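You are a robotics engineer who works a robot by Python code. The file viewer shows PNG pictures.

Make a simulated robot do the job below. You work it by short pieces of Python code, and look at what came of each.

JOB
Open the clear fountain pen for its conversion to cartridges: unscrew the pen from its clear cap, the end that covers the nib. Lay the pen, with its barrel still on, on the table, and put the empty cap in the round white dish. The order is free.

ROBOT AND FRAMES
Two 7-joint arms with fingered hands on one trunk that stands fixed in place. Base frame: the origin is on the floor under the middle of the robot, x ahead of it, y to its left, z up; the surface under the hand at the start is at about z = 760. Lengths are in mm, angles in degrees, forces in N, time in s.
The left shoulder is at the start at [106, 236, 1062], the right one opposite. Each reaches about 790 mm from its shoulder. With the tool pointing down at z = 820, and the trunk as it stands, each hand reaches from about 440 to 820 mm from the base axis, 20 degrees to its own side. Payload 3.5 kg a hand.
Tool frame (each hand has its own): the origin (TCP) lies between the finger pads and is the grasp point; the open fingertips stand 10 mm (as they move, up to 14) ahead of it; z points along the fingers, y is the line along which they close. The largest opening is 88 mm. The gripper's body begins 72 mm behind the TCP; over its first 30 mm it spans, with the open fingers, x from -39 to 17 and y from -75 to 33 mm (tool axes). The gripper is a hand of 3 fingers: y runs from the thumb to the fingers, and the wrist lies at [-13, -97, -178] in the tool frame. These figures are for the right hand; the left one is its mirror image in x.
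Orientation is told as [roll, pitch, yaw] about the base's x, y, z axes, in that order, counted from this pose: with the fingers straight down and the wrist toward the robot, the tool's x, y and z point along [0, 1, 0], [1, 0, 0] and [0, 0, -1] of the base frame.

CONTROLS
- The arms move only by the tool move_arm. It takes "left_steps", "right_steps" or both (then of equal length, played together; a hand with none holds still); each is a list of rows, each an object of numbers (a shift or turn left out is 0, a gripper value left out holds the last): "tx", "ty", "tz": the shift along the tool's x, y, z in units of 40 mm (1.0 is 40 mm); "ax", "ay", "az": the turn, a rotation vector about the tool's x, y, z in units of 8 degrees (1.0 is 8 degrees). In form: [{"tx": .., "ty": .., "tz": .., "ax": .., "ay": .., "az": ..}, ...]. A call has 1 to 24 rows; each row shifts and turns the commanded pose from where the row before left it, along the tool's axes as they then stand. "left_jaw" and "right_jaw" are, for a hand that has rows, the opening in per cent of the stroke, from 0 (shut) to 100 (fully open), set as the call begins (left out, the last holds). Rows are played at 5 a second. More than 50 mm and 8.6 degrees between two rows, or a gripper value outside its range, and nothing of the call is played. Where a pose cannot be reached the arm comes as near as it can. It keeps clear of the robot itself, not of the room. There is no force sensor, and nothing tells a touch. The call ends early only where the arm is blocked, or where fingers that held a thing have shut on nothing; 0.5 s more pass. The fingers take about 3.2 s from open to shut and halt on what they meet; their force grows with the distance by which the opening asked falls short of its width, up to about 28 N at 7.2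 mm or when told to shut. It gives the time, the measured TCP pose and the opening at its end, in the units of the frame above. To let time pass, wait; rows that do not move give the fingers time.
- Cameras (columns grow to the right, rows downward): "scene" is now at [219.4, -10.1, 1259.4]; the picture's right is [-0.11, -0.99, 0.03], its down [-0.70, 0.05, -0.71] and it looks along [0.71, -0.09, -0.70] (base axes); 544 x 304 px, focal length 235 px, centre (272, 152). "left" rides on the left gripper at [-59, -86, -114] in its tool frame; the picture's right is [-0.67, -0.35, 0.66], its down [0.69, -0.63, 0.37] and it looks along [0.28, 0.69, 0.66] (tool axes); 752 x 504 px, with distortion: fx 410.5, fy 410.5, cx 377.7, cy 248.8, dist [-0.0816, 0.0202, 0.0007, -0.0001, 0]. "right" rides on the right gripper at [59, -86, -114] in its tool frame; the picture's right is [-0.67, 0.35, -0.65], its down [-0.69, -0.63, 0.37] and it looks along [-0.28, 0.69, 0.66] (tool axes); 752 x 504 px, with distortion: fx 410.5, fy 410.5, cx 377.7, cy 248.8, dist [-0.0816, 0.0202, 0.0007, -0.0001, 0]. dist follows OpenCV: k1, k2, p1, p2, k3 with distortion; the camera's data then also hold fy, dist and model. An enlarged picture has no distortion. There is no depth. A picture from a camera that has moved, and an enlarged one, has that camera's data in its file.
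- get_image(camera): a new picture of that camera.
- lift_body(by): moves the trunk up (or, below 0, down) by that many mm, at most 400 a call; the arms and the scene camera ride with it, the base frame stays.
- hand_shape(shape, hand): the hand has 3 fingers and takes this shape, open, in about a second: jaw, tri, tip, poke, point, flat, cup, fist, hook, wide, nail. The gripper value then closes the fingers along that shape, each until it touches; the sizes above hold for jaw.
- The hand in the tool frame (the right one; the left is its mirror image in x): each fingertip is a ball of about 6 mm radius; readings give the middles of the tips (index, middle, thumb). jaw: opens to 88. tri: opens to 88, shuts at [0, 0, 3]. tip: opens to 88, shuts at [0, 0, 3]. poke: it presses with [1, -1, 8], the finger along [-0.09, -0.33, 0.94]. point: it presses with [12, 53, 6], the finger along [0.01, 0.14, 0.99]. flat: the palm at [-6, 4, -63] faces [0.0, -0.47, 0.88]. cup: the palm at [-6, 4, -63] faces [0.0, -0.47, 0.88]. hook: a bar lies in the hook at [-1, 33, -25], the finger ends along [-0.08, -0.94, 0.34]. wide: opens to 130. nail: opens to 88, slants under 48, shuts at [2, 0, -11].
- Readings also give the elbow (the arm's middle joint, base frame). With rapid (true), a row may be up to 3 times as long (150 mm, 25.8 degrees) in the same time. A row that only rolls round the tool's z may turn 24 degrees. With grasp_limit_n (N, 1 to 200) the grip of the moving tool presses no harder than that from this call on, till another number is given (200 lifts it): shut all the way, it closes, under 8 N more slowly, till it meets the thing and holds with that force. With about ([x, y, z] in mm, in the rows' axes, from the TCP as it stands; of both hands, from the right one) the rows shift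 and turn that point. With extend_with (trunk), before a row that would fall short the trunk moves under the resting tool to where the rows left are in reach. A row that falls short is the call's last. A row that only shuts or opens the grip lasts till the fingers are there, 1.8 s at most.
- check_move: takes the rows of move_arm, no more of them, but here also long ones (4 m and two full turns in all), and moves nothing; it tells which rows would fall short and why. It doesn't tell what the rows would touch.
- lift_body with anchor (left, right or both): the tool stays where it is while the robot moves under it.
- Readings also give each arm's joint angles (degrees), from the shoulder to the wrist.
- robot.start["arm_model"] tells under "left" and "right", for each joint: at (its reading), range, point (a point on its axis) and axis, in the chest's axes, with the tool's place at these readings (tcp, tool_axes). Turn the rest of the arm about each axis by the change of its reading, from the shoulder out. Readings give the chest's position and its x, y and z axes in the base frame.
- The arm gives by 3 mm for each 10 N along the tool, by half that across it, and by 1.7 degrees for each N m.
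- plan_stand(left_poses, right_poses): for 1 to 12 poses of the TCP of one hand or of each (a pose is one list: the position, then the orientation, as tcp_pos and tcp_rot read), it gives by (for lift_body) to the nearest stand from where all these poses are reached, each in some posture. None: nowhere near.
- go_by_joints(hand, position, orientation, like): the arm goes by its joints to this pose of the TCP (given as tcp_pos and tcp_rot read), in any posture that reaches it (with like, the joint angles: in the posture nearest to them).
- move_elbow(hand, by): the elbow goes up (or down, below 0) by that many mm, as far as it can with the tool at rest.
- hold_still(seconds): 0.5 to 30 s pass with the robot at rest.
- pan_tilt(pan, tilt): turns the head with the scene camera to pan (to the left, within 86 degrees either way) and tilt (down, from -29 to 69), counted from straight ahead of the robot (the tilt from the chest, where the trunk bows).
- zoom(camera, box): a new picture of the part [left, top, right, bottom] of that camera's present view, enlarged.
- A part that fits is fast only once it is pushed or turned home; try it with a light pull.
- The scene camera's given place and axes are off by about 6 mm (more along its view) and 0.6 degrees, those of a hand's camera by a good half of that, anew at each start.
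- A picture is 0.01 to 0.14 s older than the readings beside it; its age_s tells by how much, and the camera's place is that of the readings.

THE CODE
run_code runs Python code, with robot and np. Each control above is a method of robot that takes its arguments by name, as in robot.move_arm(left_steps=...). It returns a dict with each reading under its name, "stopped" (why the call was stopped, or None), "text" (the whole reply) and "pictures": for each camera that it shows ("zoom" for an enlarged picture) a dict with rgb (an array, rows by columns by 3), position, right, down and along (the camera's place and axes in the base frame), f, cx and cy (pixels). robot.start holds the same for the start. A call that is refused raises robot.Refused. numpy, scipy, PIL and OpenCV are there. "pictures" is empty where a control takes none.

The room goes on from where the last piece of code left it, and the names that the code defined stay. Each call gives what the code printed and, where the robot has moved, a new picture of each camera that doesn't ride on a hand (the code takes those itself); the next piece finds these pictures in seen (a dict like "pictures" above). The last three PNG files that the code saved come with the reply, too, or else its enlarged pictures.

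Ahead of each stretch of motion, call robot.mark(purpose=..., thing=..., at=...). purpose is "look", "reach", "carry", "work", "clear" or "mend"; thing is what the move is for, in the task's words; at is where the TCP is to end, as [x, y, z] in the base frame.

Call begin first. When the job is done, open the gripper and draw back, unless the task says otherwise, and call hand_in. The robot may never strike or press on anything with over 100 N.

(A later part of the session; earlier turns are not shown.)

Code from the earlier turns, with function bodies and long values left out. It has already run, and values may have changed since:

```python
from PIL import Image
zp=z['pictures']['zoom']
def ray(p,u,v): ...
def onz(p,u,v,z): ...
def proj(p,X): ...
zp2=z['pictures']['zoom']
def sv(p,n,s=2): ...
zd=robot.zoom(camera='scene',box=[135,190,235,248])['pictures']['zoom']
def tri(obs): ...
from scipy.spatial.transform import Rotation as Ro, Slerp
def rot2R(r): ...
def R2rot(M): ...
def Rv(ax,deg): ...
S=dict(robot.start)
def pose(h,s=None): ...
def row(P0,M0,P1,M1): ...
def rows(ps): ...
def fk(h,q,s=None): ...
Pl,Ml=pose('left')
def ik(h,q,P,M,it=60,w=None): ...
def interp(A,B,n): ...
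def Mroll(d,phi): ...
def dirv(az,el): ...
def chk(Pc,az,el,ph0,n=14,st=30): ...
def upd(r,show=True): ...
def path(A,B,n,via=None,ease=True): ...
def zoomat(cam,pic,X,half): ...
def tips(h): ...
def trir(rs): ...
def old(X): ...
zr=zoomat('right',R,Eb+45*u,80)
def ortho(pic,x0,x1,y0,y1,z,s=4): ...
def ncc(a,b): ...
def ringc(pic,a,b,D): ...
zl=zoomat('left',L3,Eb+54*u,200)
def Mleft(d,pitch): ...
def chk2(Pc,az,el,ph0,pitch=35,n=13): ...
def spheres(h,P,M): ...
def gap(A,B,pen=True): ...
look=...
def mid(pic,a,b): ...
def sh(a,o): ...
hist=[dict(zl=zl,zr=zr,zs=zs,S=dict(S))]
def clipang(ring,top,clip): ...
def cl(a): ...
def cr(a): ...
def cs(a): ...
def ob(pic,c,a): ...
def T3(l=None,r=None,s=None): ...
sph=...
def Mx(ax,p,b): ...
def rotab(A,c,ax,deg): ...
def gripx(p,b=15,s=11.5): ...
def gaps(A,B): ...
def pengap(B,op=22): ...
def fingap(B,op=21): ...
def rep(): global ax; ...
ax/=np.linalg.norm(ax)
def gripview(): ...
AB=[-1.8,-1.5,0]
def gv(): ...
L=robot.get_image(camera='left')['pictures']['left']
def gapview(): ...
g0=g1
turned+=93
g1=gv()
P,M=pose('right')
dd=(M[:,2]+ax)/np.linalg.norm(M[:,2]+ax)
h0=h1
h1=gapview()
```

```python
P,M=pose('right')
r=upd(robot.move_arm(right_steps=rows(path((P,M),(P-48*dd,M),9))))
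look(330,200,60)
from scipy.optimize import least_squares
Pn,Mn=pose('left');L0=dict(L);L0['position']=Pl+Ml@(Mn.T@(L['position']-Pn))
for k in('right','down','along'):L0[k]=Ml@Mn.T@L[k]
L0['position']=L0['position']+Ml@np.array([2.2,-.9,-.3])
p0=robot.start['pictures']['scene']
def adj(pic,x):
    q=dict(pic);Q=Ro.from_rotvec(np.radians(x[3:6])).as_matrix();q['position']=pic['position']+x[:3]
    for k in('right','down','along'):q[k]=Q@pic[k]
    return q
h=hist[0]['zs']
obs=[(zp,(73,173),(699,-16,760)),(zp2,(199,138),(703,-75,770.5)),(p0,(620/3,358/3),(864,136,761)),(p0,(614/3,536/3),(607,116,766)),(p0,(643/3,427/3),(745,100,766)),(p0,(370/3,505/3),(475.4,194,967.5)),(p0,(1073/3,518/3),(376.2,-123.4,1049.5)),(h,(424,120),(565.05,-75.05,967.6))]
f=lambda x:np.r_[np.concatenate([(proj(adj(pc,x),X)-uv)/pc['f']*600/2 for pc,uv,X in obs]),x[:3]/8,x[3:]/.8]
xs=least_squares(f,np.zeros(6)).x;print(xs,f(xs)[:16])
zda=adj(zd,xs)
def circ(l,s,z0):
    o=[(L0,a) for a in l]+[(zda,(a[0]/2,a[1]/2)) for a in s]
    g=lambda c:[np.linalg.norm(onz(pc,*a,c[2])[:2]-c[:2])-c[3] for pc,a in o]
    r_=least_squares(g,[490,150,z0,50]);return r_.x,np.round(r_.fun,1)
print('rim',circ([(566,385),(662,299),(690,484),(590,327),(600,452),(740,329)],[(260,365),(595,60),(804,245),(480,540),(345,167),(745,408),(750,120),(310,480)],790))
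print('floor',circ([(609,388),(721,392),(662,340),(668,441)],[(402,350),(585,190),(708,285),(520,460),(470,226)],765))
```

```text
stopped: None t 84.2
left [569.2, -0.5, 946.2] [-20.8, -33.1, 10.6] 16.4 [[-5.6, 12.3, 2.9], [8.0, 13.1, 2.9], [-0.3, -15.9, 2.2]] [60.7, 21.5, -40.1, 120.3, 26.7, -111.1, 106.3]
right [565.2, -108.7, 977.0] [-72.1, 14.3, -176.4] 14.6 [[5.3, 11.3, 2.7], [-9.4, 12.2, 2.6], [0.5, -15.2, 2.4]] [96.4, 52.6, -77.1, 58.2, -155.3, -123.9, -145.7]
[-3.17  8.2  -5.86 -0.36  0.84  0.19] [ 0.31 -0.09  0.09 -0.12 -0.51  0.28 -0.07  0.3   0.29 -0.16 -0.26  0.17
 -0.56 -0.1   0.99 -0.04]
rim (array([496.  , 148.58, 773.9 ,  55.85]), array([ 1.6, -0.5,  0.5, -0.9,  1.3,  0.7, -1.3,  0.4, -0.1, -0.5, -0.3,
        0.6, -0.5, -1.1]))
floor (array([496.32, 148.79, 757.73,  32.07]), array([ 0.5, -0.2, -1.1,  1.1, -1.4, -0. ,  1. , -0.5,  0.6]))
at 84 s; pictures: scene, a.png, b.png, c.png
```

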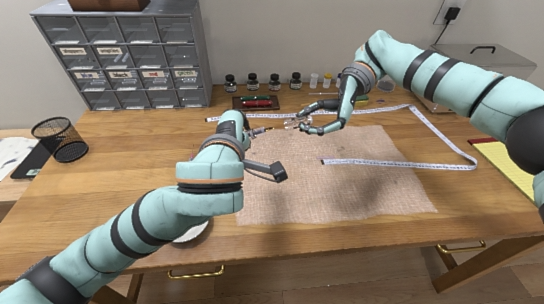

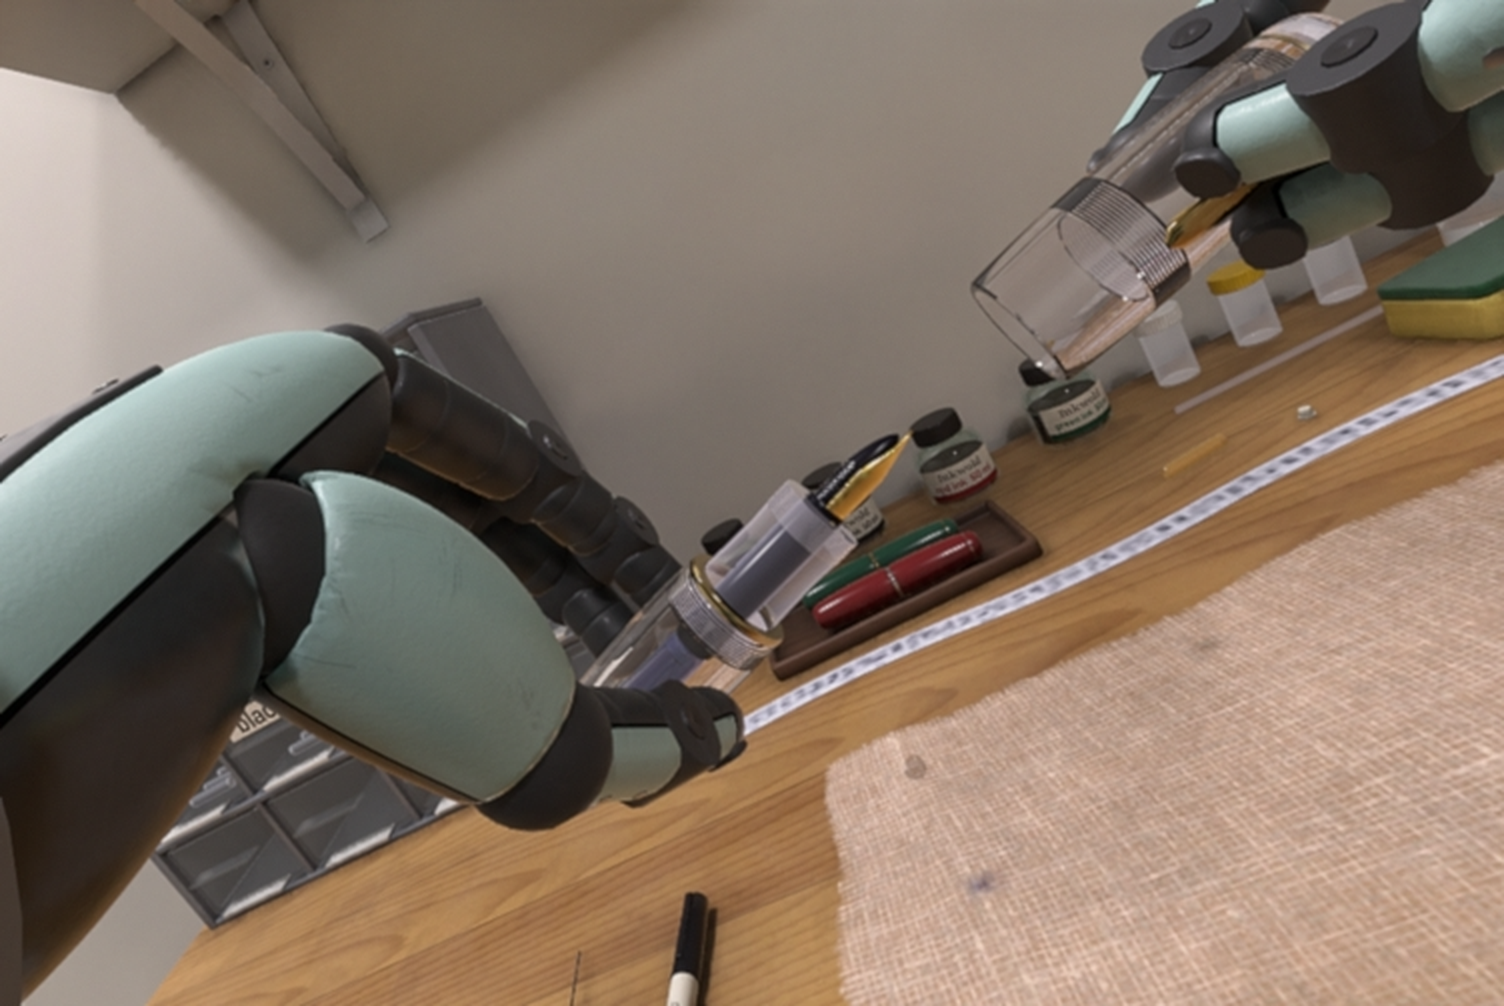

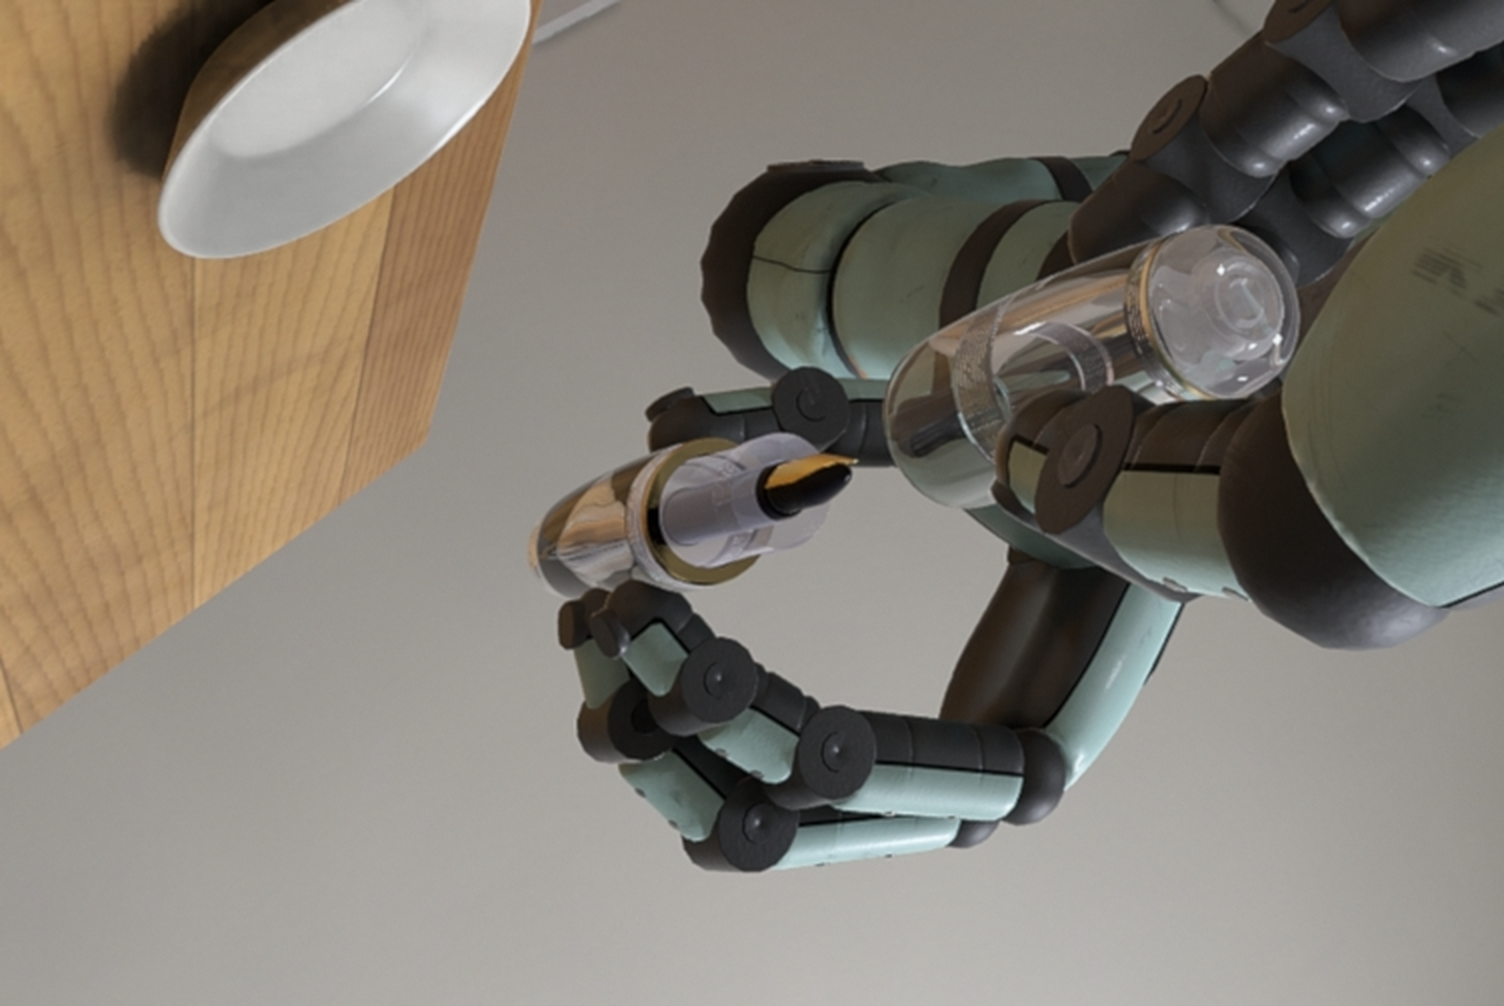

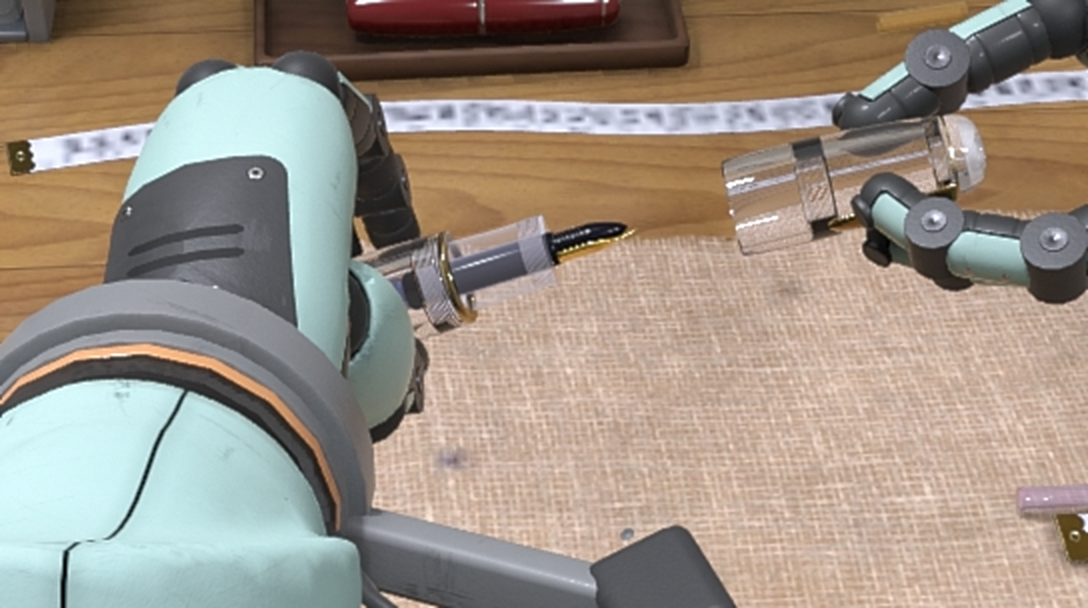

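```python
zrd=zr
def circ(obs,z0):
    g=lambda c:[np.linalg.norm(onz(pc,*a,c[2])[:2]-c[:2])-c[3] for pc,a in obs]
    r_=least_squares(g,[490,150,z0,50]);return r_.x,np.round(r_.fun,1)
def O(pc,pts,k=2):return [(pc,(a[0]/k,a[1]/k)) for a in pts]
rimo=O(L0,[(566,385),(662,299),(690,484),(590,327),(600,452),(740,329)],1)+O(zda,[(260,365),(595,60),(804,245),(480,540),(345,167),(745,408),(750,120),(310,480)])+O(zrd,[cr(a) for a in[(159,215),(215,257),(350,213),(470,122),(528,25),(195,135),(290,45)]])
flo=O(L0,[(609,388),(721,392),(662,340),(668,441)],1)+O(zda,[(402,350),(585,190),(708,285),(520,460),(470,226)])+O(zrd,[cr(a) for a in[(210,140),(245,158),(370,100),(415,40)]])
print(circ(rimo,785));print(circ(flo,765))
print('mouth',(lambda X:(pose('right')[1].T@(X[0]-pose('right')[0]),X[1]))(T3(((974,285),(1063,376)),None,((722,162),(744,254)))))
print('captop',(lambda X:(pose('right')[1].T@(X[0]-pose('right')[0]),X[1]))(T3(None,(1250,293),(983,150))))
for nm,X in(('ring',T3(((698,558),(780,638)),((715,438),(728,583)),((446,232),(472,323)))),('nib base',T3((820,505),(778,490),(552,249)))):
    print(nm,pose('left')[1].T@(X[0]-pose('left')[0]),X[1])
pa=adj(p0,xs)
print('table pts',[onz(pa,u/3,v/3,760)[:2] for u,v in[(0,838),(800,765),(1632,705),(50,590),(570,535),(580,440),(215,455),(705,470),(712,672)]])
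```

```text
(array([490.64, 146.23, 785.28,  54.23]), array([ 4.6,  0.1, -2. ,  2.2,  2.1, -1.7, -1.8, -0.5,  1.3,  1.1, -1.8,
        2.6, -0.1, -0.7, -0.8, -1.1, -1.2,  0.2, -0.1, -1.3, -1.3]))
(array([491.57, 146.9 , 768.7 ,  30.92]), array([ 3.4, -3.1,  0.2, -0.1, -2.1, -0.8,  2.6,  1.4, -1. , -1.1, -0.3,
        0.8,  0.2]))
mouth (array([-3.44,  0.95, 35.15]), [0.6, 0.6])
captop (array([ -2.33,   1.77, -18.83]), [1.2, 1.2])
ring [-16.7   -1.87  -2.27] [0.9, 1.1, 0.3]
nib base [-37.48  -0.42  -1.45] [0.3, 0.6, 0.8]
table pts [array([402.49, 468.53]), array([402.95, -27.53]), array([ 391.7 , -662.84]), array([590.69, 552.42]), array([616.46, 155.31]), array([735.97, 162.1 ]), array([737.57, 498.07]), array([686.66,  39.28]), array([476.99,  32.42])]
at 84 s; pictures: none, as the robot has not moved
```

```python
DC=np.array([492.,147]);ZF=766;ZR=783
def dishpose(az,el,ph,m=16,h=0):
    d=dirv(az,el);M=Mroll(d,ph);hd=dirv(az,0);up=Mroll(d,0)[:,0]
    mouth=np.r_[DC,ZF+h]+m*hd+10*up
    return (mouth-M@np.array([-2.8,-.5,35]),M)
rr,th=np.meshgrid(np.linspace(0,55,23),np.radians(np.arange(0,360,4)))
DP=np.stack([DC[0]+rr*np.cos(th),DC[1]+rr*np.sin(th),np.interp(rr,[31,54],[ZF,ZR])],-1).reshape(-1,3)
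def dishgap(B,op=0):
    s=sph.copy();s[:3,2]=3;s[:3,3]=7;s[:3,1]=[12,12,-15];s[:5,3]-=[0,0,0,1.5,1.5];s[:9,1]+=np.sign(s[:9,1])*op
    c=B[0]+s[:,:3]@B[1].T;D=np.linalg.norm(c[:,None]-DP[None],axis=2).min(1)-s[:,3]
    return round(D.min(),1),int(D.argmin()),round((c[:,2]-s[:,3])[9:].min()-761)
for el in(20,25,30):print(el,[(ph,dishgap(dishpose(0,el,ph),8)) for ph in(-15,-8,0,10)])
A=pose('right')
def rollpath(A,B,tot,ts,tp,via):
    M1=B[1]@Rv([0,0,1],-tot);sl=Slerp([0,1],Ro.from_matrix([A[1],M1]));out=[]
    for t,u_ in zip(ts,tp):
        c=[A[0]]+[np.array(v,float) for v in via]+[B[0]]
        while len(c)>1:c=[c[i]*(1-u_)+c[i+1]*u_ for i in range(len(c)-1)]
        out.append((c[0],sl(t).as_matrix()@Rv([0,0,1],tot*t)))
    return out
w=np.ones(24);w[0]=w[-1]=.5;ts=np.r_[0,np.cumsum(w)/w.sum()].clip(0,1);tp=ts**2*(3-2*ts)
for az in(-10,5,20,35):
    B=dishpose(az,24,-6,h=45);pr=rollpath(A,B,189,ts,tp,[(530,0,930)])
    q=np.array(S['right_joint angles']);mx=0;me=0
    for b in pr+[dishpose(az,24,-6)]:
        qp=q;q,e=ik('right',q,*b);mx=max(mx,abs(q-qp).max());me=max(me,e)
    f_=fk('right',q)[2]
    print(az,q.round(0),round(mx),round(me,3),f_[3].round(0),f_[5].round(0),robot.check_move(right_steps=rows(pr[::2]+[dishpose(az,24,-6)]))['text'].split('\n')[0][:260])
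```

```text
20 [(-15, (np.float64(-1.5), 6, 1)), (-8, (np.float64(1.8), 4, 7)), (0, (np.float64(-2.0), 4, 14)), (10, (np.float64(-6.2), 4, 16))]
25 [(-15, (np.float64(2.9), 6, 14)), (-8, (np.float64(6.0), 4, 20)), (0, (np.float64(2.1), 4, 26)), (10, (np.float64(-2.3), 4, 24))]
30 [(-15, (np.float64(7.1), 5, 27)), (-8, (np.float64(10.2), 4, 32)), (0, (np.float64(6.2), 4, 35)), (10, (np.float64(2.0), 4, 31))]
-10 [  82.   34.  -94.   97.  -30.  -29. -168.] 30 0.001 [ 386. -303.  970.] [430. -49. 843.] every row is in reach
5 [  29.    9.  -31.  102. -155.   40. -142.] 24 0.211 [ 191. -256.  768.] [404. -75. 832.] every row is in reach
20 [  18.   -4.  -26.   96. -154.   23. -148.] 19 0.337 [ 128. -197.  757.] [373. -50. 780.] every row is in reach
35 [  11.   -5.  -26.   96. -155.   11. -142.] 17 0.499 [  94. -200.  754.] [344. -59. 753.] right hand would fall short: row 12 (row 12: the arm would meet the other arm; short by 2.0 mm and 5.0 degrees; another posture of the arm reaches the last pose; with extend_with the robot looks for a place from which the rows are in reach)
at 84 s; pictures: scene
```

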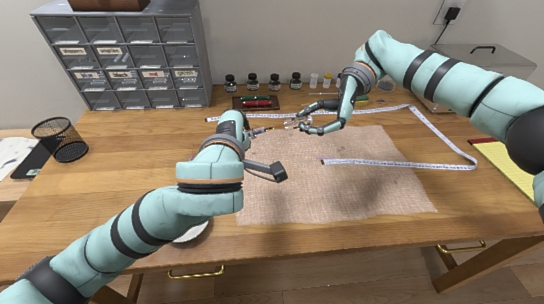

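```python
for az in(-25,-15,-5,5):
    B=dishpose(az,24,-8)
    for seed in([82,34,-94,97,-40,-29,-160],[100,34,-120,97,-70,-40,-130],[115,25,-138,97,-90,-50,-110]):
        q,e=ik('right',seed,*B,150);f_=fk('right',q)[2];print(az,q.round(0),round(e,3),f_[3].round(0),f_[4].round(0),f_[5].round(0))
for az in(-25,-15):
    B=dishpose(az,24,-8,h=45);pr=rollpath(A,B,187,ts,tp,[(530,0,930)])
    q=np.array(S['right_joint angles'])
    for i,b in enumerate(pr+[dishpose(az,24,-8)]):
        q,e=ik('right',q,*b)
        if i%3==0 or i==25:print(az,i,q.round(0),round(e,3),fk('right',q)[2][3].round(0),gaps(pose('left'),b)[2])
```

```text
-25 [  59.   26.  -58.   84.  -85.   23. -169.] 0.0 [ 329. -300.  868.] [ 392. -230.  847.] [484. -59. 840.]
-25 [  99.   28. -117.   84.  -79.  -35. -102.] 0.001 [ 409. -252. 1040.] [ 452. -194.  977.] [484. -59. 841.]
-25 [ 105.   24. -126.   84.  -71.  -43.  -98.] 0.0 [ 411. -228. 1061.] [ 454. -176.  993.] [485. -59. 840.]
-15 [  82.   34.  -93.   93.  -48.  -20. -157.] 0.001 [ 385. -304.  968.] [ 423. -230.  921.] [449. -55. 840.]
-15 [  97.   30. -113.   92.  -50.  -36. -130.] 0.001 [ 407. -267. 1030.] [ 439. -202.  968.] [449. -55. 840.]
-15 [ 102.   27. -121.   92.  -47.  -44. -122.] 0.001 [ 410. -244. 1053.] [ 442. -185.  985.] [449. -55. 840.]
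-5 [  84.   33.  -98.   99.  -25.  -39. -165.] 0.0 [ 390. -296.  976.] [ 416. -219.  927.] [414. -44. 840.]
-5 [  95.   30. -112.   99.  -26.  -48. -146.] 0.0 [ 405. -266. 1023.] [ 428. -197.  961.] [414. -44. 840.]
-5 [ 101.   27. -118.   98.  -25.  -53. -137.] 0.0 [ 410. -247. 1044.] [ 431. -182.  977.] [414. -44. 840.]
5 [  84.   30.  -98.  103.  -11.  -57. -166.] 0.0 [ 390. -285.  969.] [ 405. -204.  921.] [382. -28. 840.]
5 [  94.   28. -110.  103.  -10.  -63. -151.] 0.0 [ 404. -257. 1012.] [ 416. -184.  952.] [382. -28. 840.]
5 [  97.   26. -114.  103.   -9.  -65. -146.] 0.0 [ 408. -246. 1026.] [ 419. -175.  962.] [382. -28. 840.]
-25 0 [  96.   52.  -77.   56. -154. -126. -145.] 0.001 [ 382. -363. 1080.] 951
-25 3 [  95.   47.  -81.   48. -137. -135. -126.] 0.0 [ 391. -343. 1065.] 917
-25 6 [  92.   44.  -83.   48. -129. -130. -111.] 0.0 [ 393. -333. 1043.] 881
-25 9 [  89.   43.  -86.   55. -127. -113. -106.] 0.0 [ 391. -333. 1026.] 853
-25 12 [  88.   42.  -91.   65. -126.  -92. -104.] 0.0 [ 389. -332. 1013.] 838
-25 15 [  87.   40.  -95.   73. -122.  -72. -104.] 0.0 [ 390. -324. 1004.] 815
-25 18 [  87.   37.  -97.   80. -116.  -51. -104.] 0.0 [ 392. -312.  999.] 802
-25 21 [  88.   36.  -97.   86. -107.  -31. -104.] 0.0 [ 395. -303. 1003.] 810
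-25 24 [  90.   36.  -95.   91.  -98.  -13. -106.] 0.0 [ 398. -302. 1013.] 822
-25 25 [  87.   32.  -99.   85. -101.  -19. -101.] 0.0 [ 396. -287.  991.] 777
-15 0 [  96.   52.  -77.   56. -154. -126. -145.] 0.001 [ 382. -363. 1080.] 951
-15 3 [  95.   48.  -80.   50. -139. -132. -127.] 0.0 [ 389. -348. 1066.] 917
-15 6 [  92.   46.  -83.   52. -132. -123. -115.] 0.0 [ 389. -345. 1045.] 880
-15 9 [  89.   46.  -86.   61. -131. -105. -111.] 0.0 [ 385. -350. 1028.] 853
-15 12 [  86.   45.  -90.   71. -128.  -83. -111.] 0.0 [ 382. -351. 1014.] 838
-15 15 [  84.   43.  -92.   81. -122.  -62. -114.] 0.0 [ 381. -344.  999.] 815
-15 18 [  81.   40.  -90.   88. -112.  -40. -119.] 0.0 [ 380. -334.  981.] 802
-15 21 [  73.   37.  -79.   94.  -91.  -14. -141.] 0.0 [ 367. -330.  942.] 810
-15 24 [  88.   37.  -94.   99.  -35.  -21. -164.] 0.0 [ 394. -310. 1006.] 822
-15 25 [  79.   34.  -90.   93.  -46.  -18. -163.] 0.0 [ 381. -308.  959.] 777
at 84 s; pictures: none, as the robot has not moved
```

```python
A=pose('right');B=dishpose(-26,24,-8,h=50);pr=rollpath(A,B,187,ts,ts**1.6,[(540,20,1000)])
LP=(np.array([622,292,800.]),rot2R([0,0,-50]));pl=path(pose('left'),LP,24,via=[(600,260,940)])
print([gaps(a,b)+(round(np.linalg.norm(a[0]-59*a[1][:,0]-b[0]-35*b[1][:,2])),) for a,b in list(zip(pl,pr))[::2]])
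rw=rows(pr);mxr=max(np.linalg.norm([r_['ax'],r_['ay'],r_['az']])*8 for r_ in rw);print(mxr)
q=np.array(S['right_joint angles']);ql=np.array(S['left_joint angles'])
for i,(a,b) in enumerate(zip(pl,pr)):
    q,e=ik('right',q,*b);ql,el_=ik('left',ql,*a)
    if i%4==0:print(i,q.round(0),round(e,3),ql.round(0),round(el_,3),fk('left',ql)[2][3].round(0))
c=robot.check_move(left_steps=rows(pl),right_steps=rw);print(c['text'])
```

```text
[(90, 104, 951, 19), (118, 121, 933, 49), (149, 145, 912, 81), (174, 167, 898, 107), (192, 185, 890, 128), (201, 197, 888, 144), (203, 204, 892, 154), (201, 205, 887, 160), (194, 201, 878, 161), (184, 191, 870, 157), (172, 178, 862, 150), (160, 163, 848, 140), (149, 154, 827, 132)]
7.799056104789015
0 [  96.   52.  -77.   56. -154. -126. -145.] 0.001 [  61.   22.  -41.  119.   26. -110.  106.] 0.0 [339. 280. 876.]
4 [  95.   45.  -81.   46. -131. -137. -117.] 0.0 [ 58.  39. -34. 124.  41. -96.  94.] 0.0 [325. 370. 902.]
8 [  92.   44.  -84.   50. -124. -123. -101.] 0.0 [ 54.  55. -28. 121.  55. -76.  74.] 0.0 [291. 442. 941.]
12 [  92.   47.  -90.   65. -123.  -97.  -97.] 0.0 [ 52.  65. -28. 113.  72. -62.  48.] 0.0 [267. 477. 973.]
16 [  94.   48.  -97.   80. -120.  -68.  -95.] 0.0 [ 52.  68. -30. 102.  90. -59.  21.] 0.0 [262. 484. 985.]
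20 [  96.   45. -101.   90. -111.  -40.  -95.] 0.0 [ 55.  65. -32.  89. 104. -65.   1.] 0.0 [275. 473. 978.]
24 [  93.   36.  -99.   90.  -99.  -16. -101.] 0.0 [ 57.  60. -34.  78. 109. -73. -12.] 0.001 [293. 454. 967.]
every row is in reach
left fingertips at the last pose, as now bent (base frame): [[625.0, 279.0, 798.0], [636.0, 288.0, 798.0], [610.0, 304.0, 799.0]]
right fingertips at the last pose, as now bent (base frame): [[504.0, 147.0, 848.0], [509.0, 143.0, 835.0], [483.0, 132.0, 840.0]]
at 84 s; pictures: scene
```

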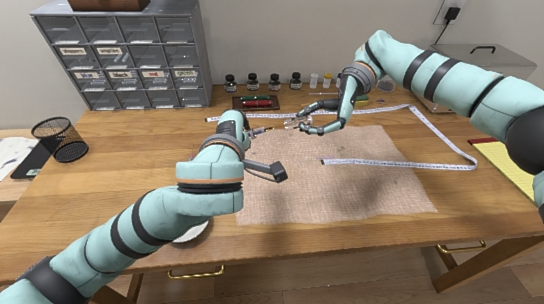

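```python
robot.mark(purpose='carry',thing='pen with its barrel to the table, and empty cap to the round white dish',at=[622,292,771.5])
r=upd(robot.move_arm(left_steps=rows(pl),right_steps=rw));print(B[0],S['right_elbow'])
L=robot.get_image(camera='left')['pictures']['left'];R=robot.get_image(camera='right')['pictures']['right']
zs=robot.zoom(camera='scene',box=[95,150,255,245])['pictures']['zoom']
sv(L,'a.png');sv(R,'b.png');sv(zs,'c.png')
```

```text
stopped: None t 90.2
left [621.0, 292.0, 801.9] [0.1, -0.3, -49.8] 16.4 [[-5.6, 12.3, 2.9], [8.0, 13.1, 2.9], [-0.3, -15.9, 2.2]] [56.3, 60.6, -32.5, 79.9, 108.4, -73.8, -10.7]
right [496.2, 137.7, 845.4] [66.0, -7.2, 29.1] 14.5 [[3.5, 12.4, 4.3], [-9.4, 12.2, 2.6], [-0.6, -13.6, 1.5]] [93.4, 36.6, -98.1, 91.9, -96.4, -15.2, -103.8]
[496.81 137.38 841.97] [400.4, -299.6, 1029.4]
at 90 s; pictures: scene, a.png, b.png, c.png
```

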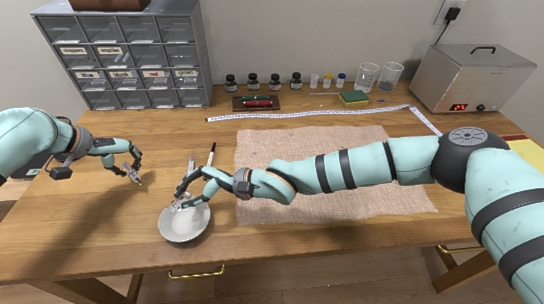

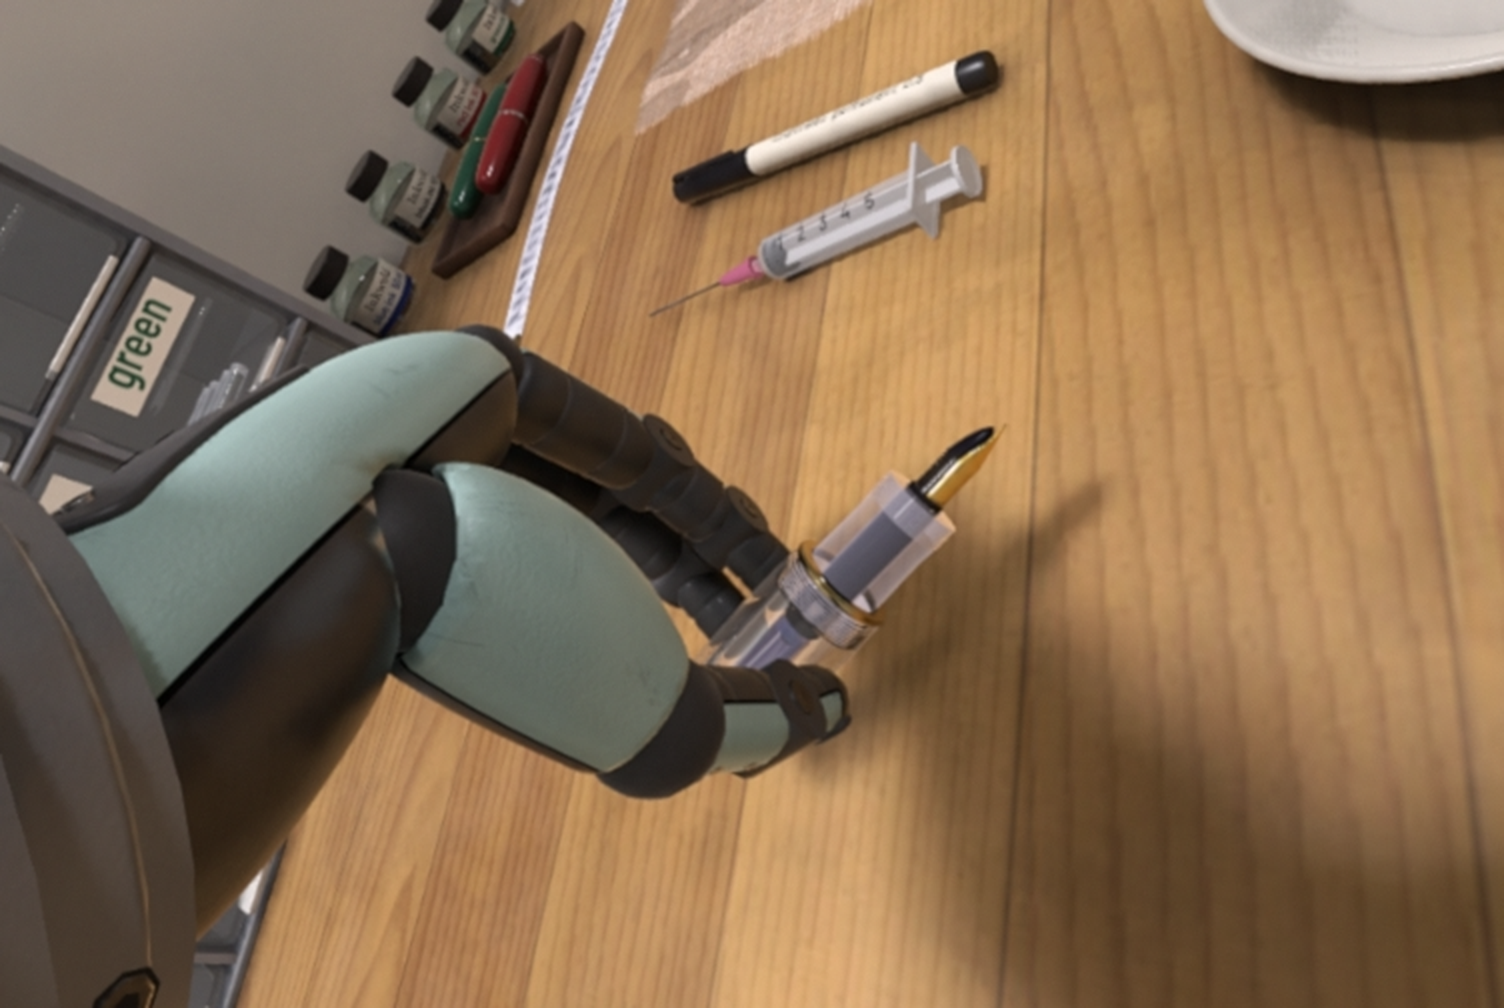

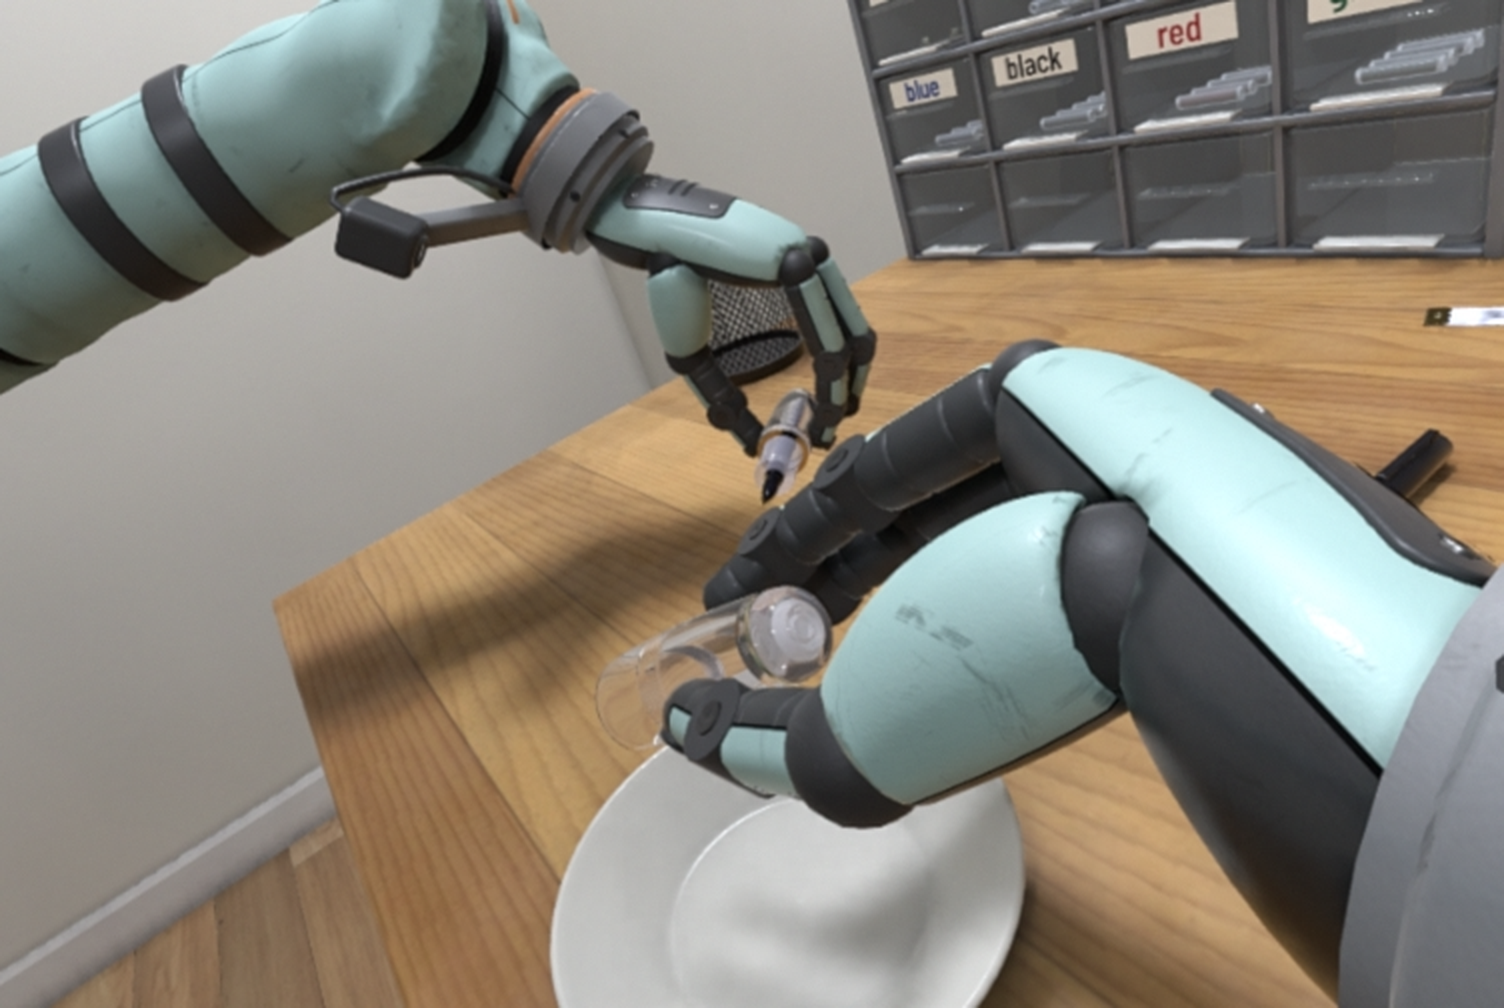

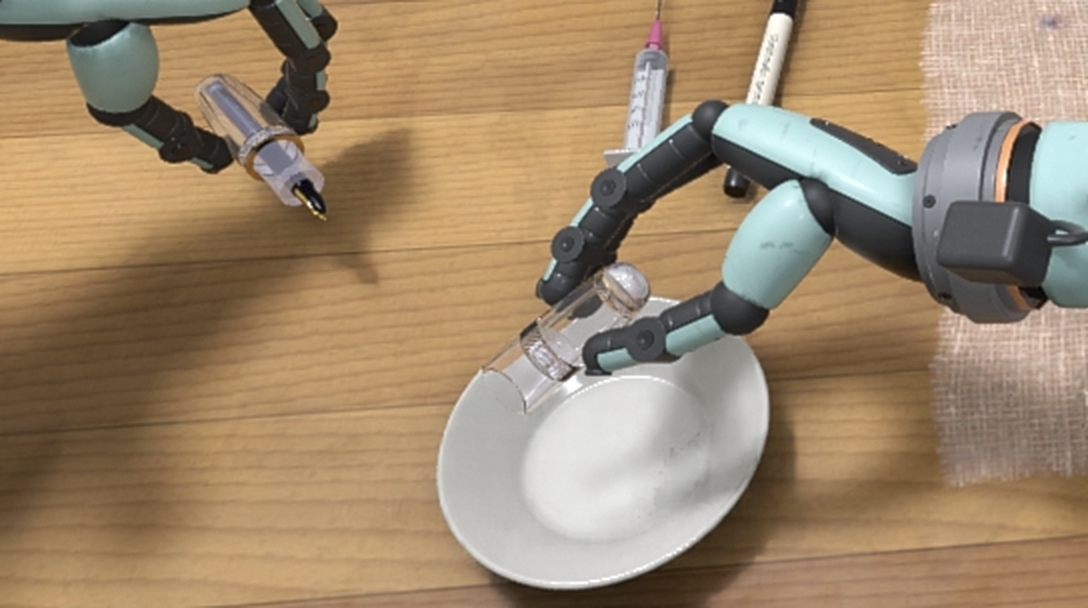

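```python
zsa=adj(zs,xs);Pl_,Ml_=pose('left');Lc=dict(L);Lc['position']=L['position']+Ml_@np.array([2.2,-.9,-.3])
nib=tri([(Lc,1006/2,425/2),(zsa,325/2,220/2),(R,(765-7)/2,503/2)]);print('nib',nib,Ml_.T@(nib[0]-Pl_))
print(tri([(Lc,1006/2,425/2),(zsa,325/2,220/2)]),'shadow',tri([(Lc,1101/2,487/2),(zsa,374/2,280/2)]))
rim=O(R,[(551,935),(580,835),(640,765),(1003,785),(1026,870),(1005,950),(965,1002)])+O(zsa,[(437,480),(580,589),(769,410),(700,535),(745,345),(462,400),(480,555)])
fl=O(R,[(673,935),(700,855),(760,805),(685,995)])+O(zsa,[(523,470),(600,541),(640,376),(708,430),(560,400)])
print(circ(rim+O(Lc,[(1205,3),(1260,62),(1360,82),(1500,70)]),783));print(circ(rim,783));print(circ(fl,766))
P,M=pose('right');mo=tri([(R,(645-7)/2,698/2),(zsa,503/2,391/2)]);print('mouth',mo,M.T@(mo[0]-P))
print('top',tri([(R,(801-7)/2,627/2),(zsa,635/2,279/2)]),P+M@np.array([-2.3,0,-19]))
```

```text
nib (array([577.44, 254.99, 801.5 ]), [2.7, 2.1, 1.3]) [-57.16   0.14   0.3 ]
(array([578.85, 254.54, 799.99]), [2.2, 2.2]) shadow (array([578.11, 249.8 , 760.89]), [1.4, 1.4])
(array([492.12, 145.87, 783.68,  54.4 ]), array([ 0.2,  1. ,  0.4, -0.9,  0.2, -0.1, -1.4, -0.7,  1.8,  0.4,  0.6,
       -1.4, -2.2, -1.3,  2.8,  1.9, -0. , -1.4]))
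(array([490.45, 144.71, 785.  ,  53.76]), array([-0.7,  0.5,  0.5,  0.4,  1.1,  0.4, -1.2,  0.3,  1.4,  0.2, -0.1,
       -1. , -0.7, -1. ]))
(array([491.58, 145.88, 767.52,  31.41]), array([-1.1, -0.1,  1.3,  0.3, -0.9,  0.7, -0.9,  0.2,  0.5]))
mouth (array([484.21, 166.71, 826.26]), [1.1, 1.1]) [-5.08  1.21 36.39]
top (array([504.35, 123.36, 851.88]), [0.0, 0.0]) [504.48 121.37 850.98]
at 90 s; pictures: none, as the robot has not moved
```

```python
A=pose('left');Bp=pose('right')
robot.mark(purpose='carry',thing='pen onto the table, and empty cap into the round white dish',at=(A[0]-[0,0,28.5]).tolist())
def down(A,dz,n=12):
    t=np.linspace(0,1,n+1);s=t*t*(3-2*t);return rows([(A[0]-[0,0,dz*k],A[1]) for k in s])
r=upd(robot.move_arm(left_steps=down(A,28.5),right_steps=down(Bp,48)))
def look2():
    global L,R,zs,zs2,zr,zl
    L=robot.get_image(camera='left')['pictures']['left'];R=robot.get_image(camera='right')['pictures']['right']
    zs=robot.zoom(camera='scene',box=[105,163,165,200])['pictures']['zoom'];zs2=robot.zoom(camera='scene',box=[145,193,235,245])['pictures']['zoom']
    zl=robot.zoom(camera='left',box=[280,190,600,420])['pictures']['zoom']
    sv(zl,'a.png');sv(R,'b.png');sv(dict(rgb=np.vstack([zs['rgb'],zs2['rgb']])),'c.png')
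look2()
```

```text
stopped: None t 93.0
left [622.9, 291.6, 774.1] [0.1, -0.3, -49.8] 16.4 [[-5.6, 12.3, 2.9], [8.0, 13.1, 2.9], [-0.3, -15.9, 2.2]] [54.4, 58.2, -32.6, 77.5, 106.3, -71.3, -14.1]
right [496.3, 137.3, 796.6] [66.0, -7.2, 29.1] 14.6 [[3.7, 10.9, 3.5], [-9.4, 12.2, 2.6], [0.4, -15.3, 1.7]] [89.5, 32.4, -101.3, 85.5, -100.0, -20.6, -100.1]
at 93 s; pictures: scene, a.png, b.png, c.png
```

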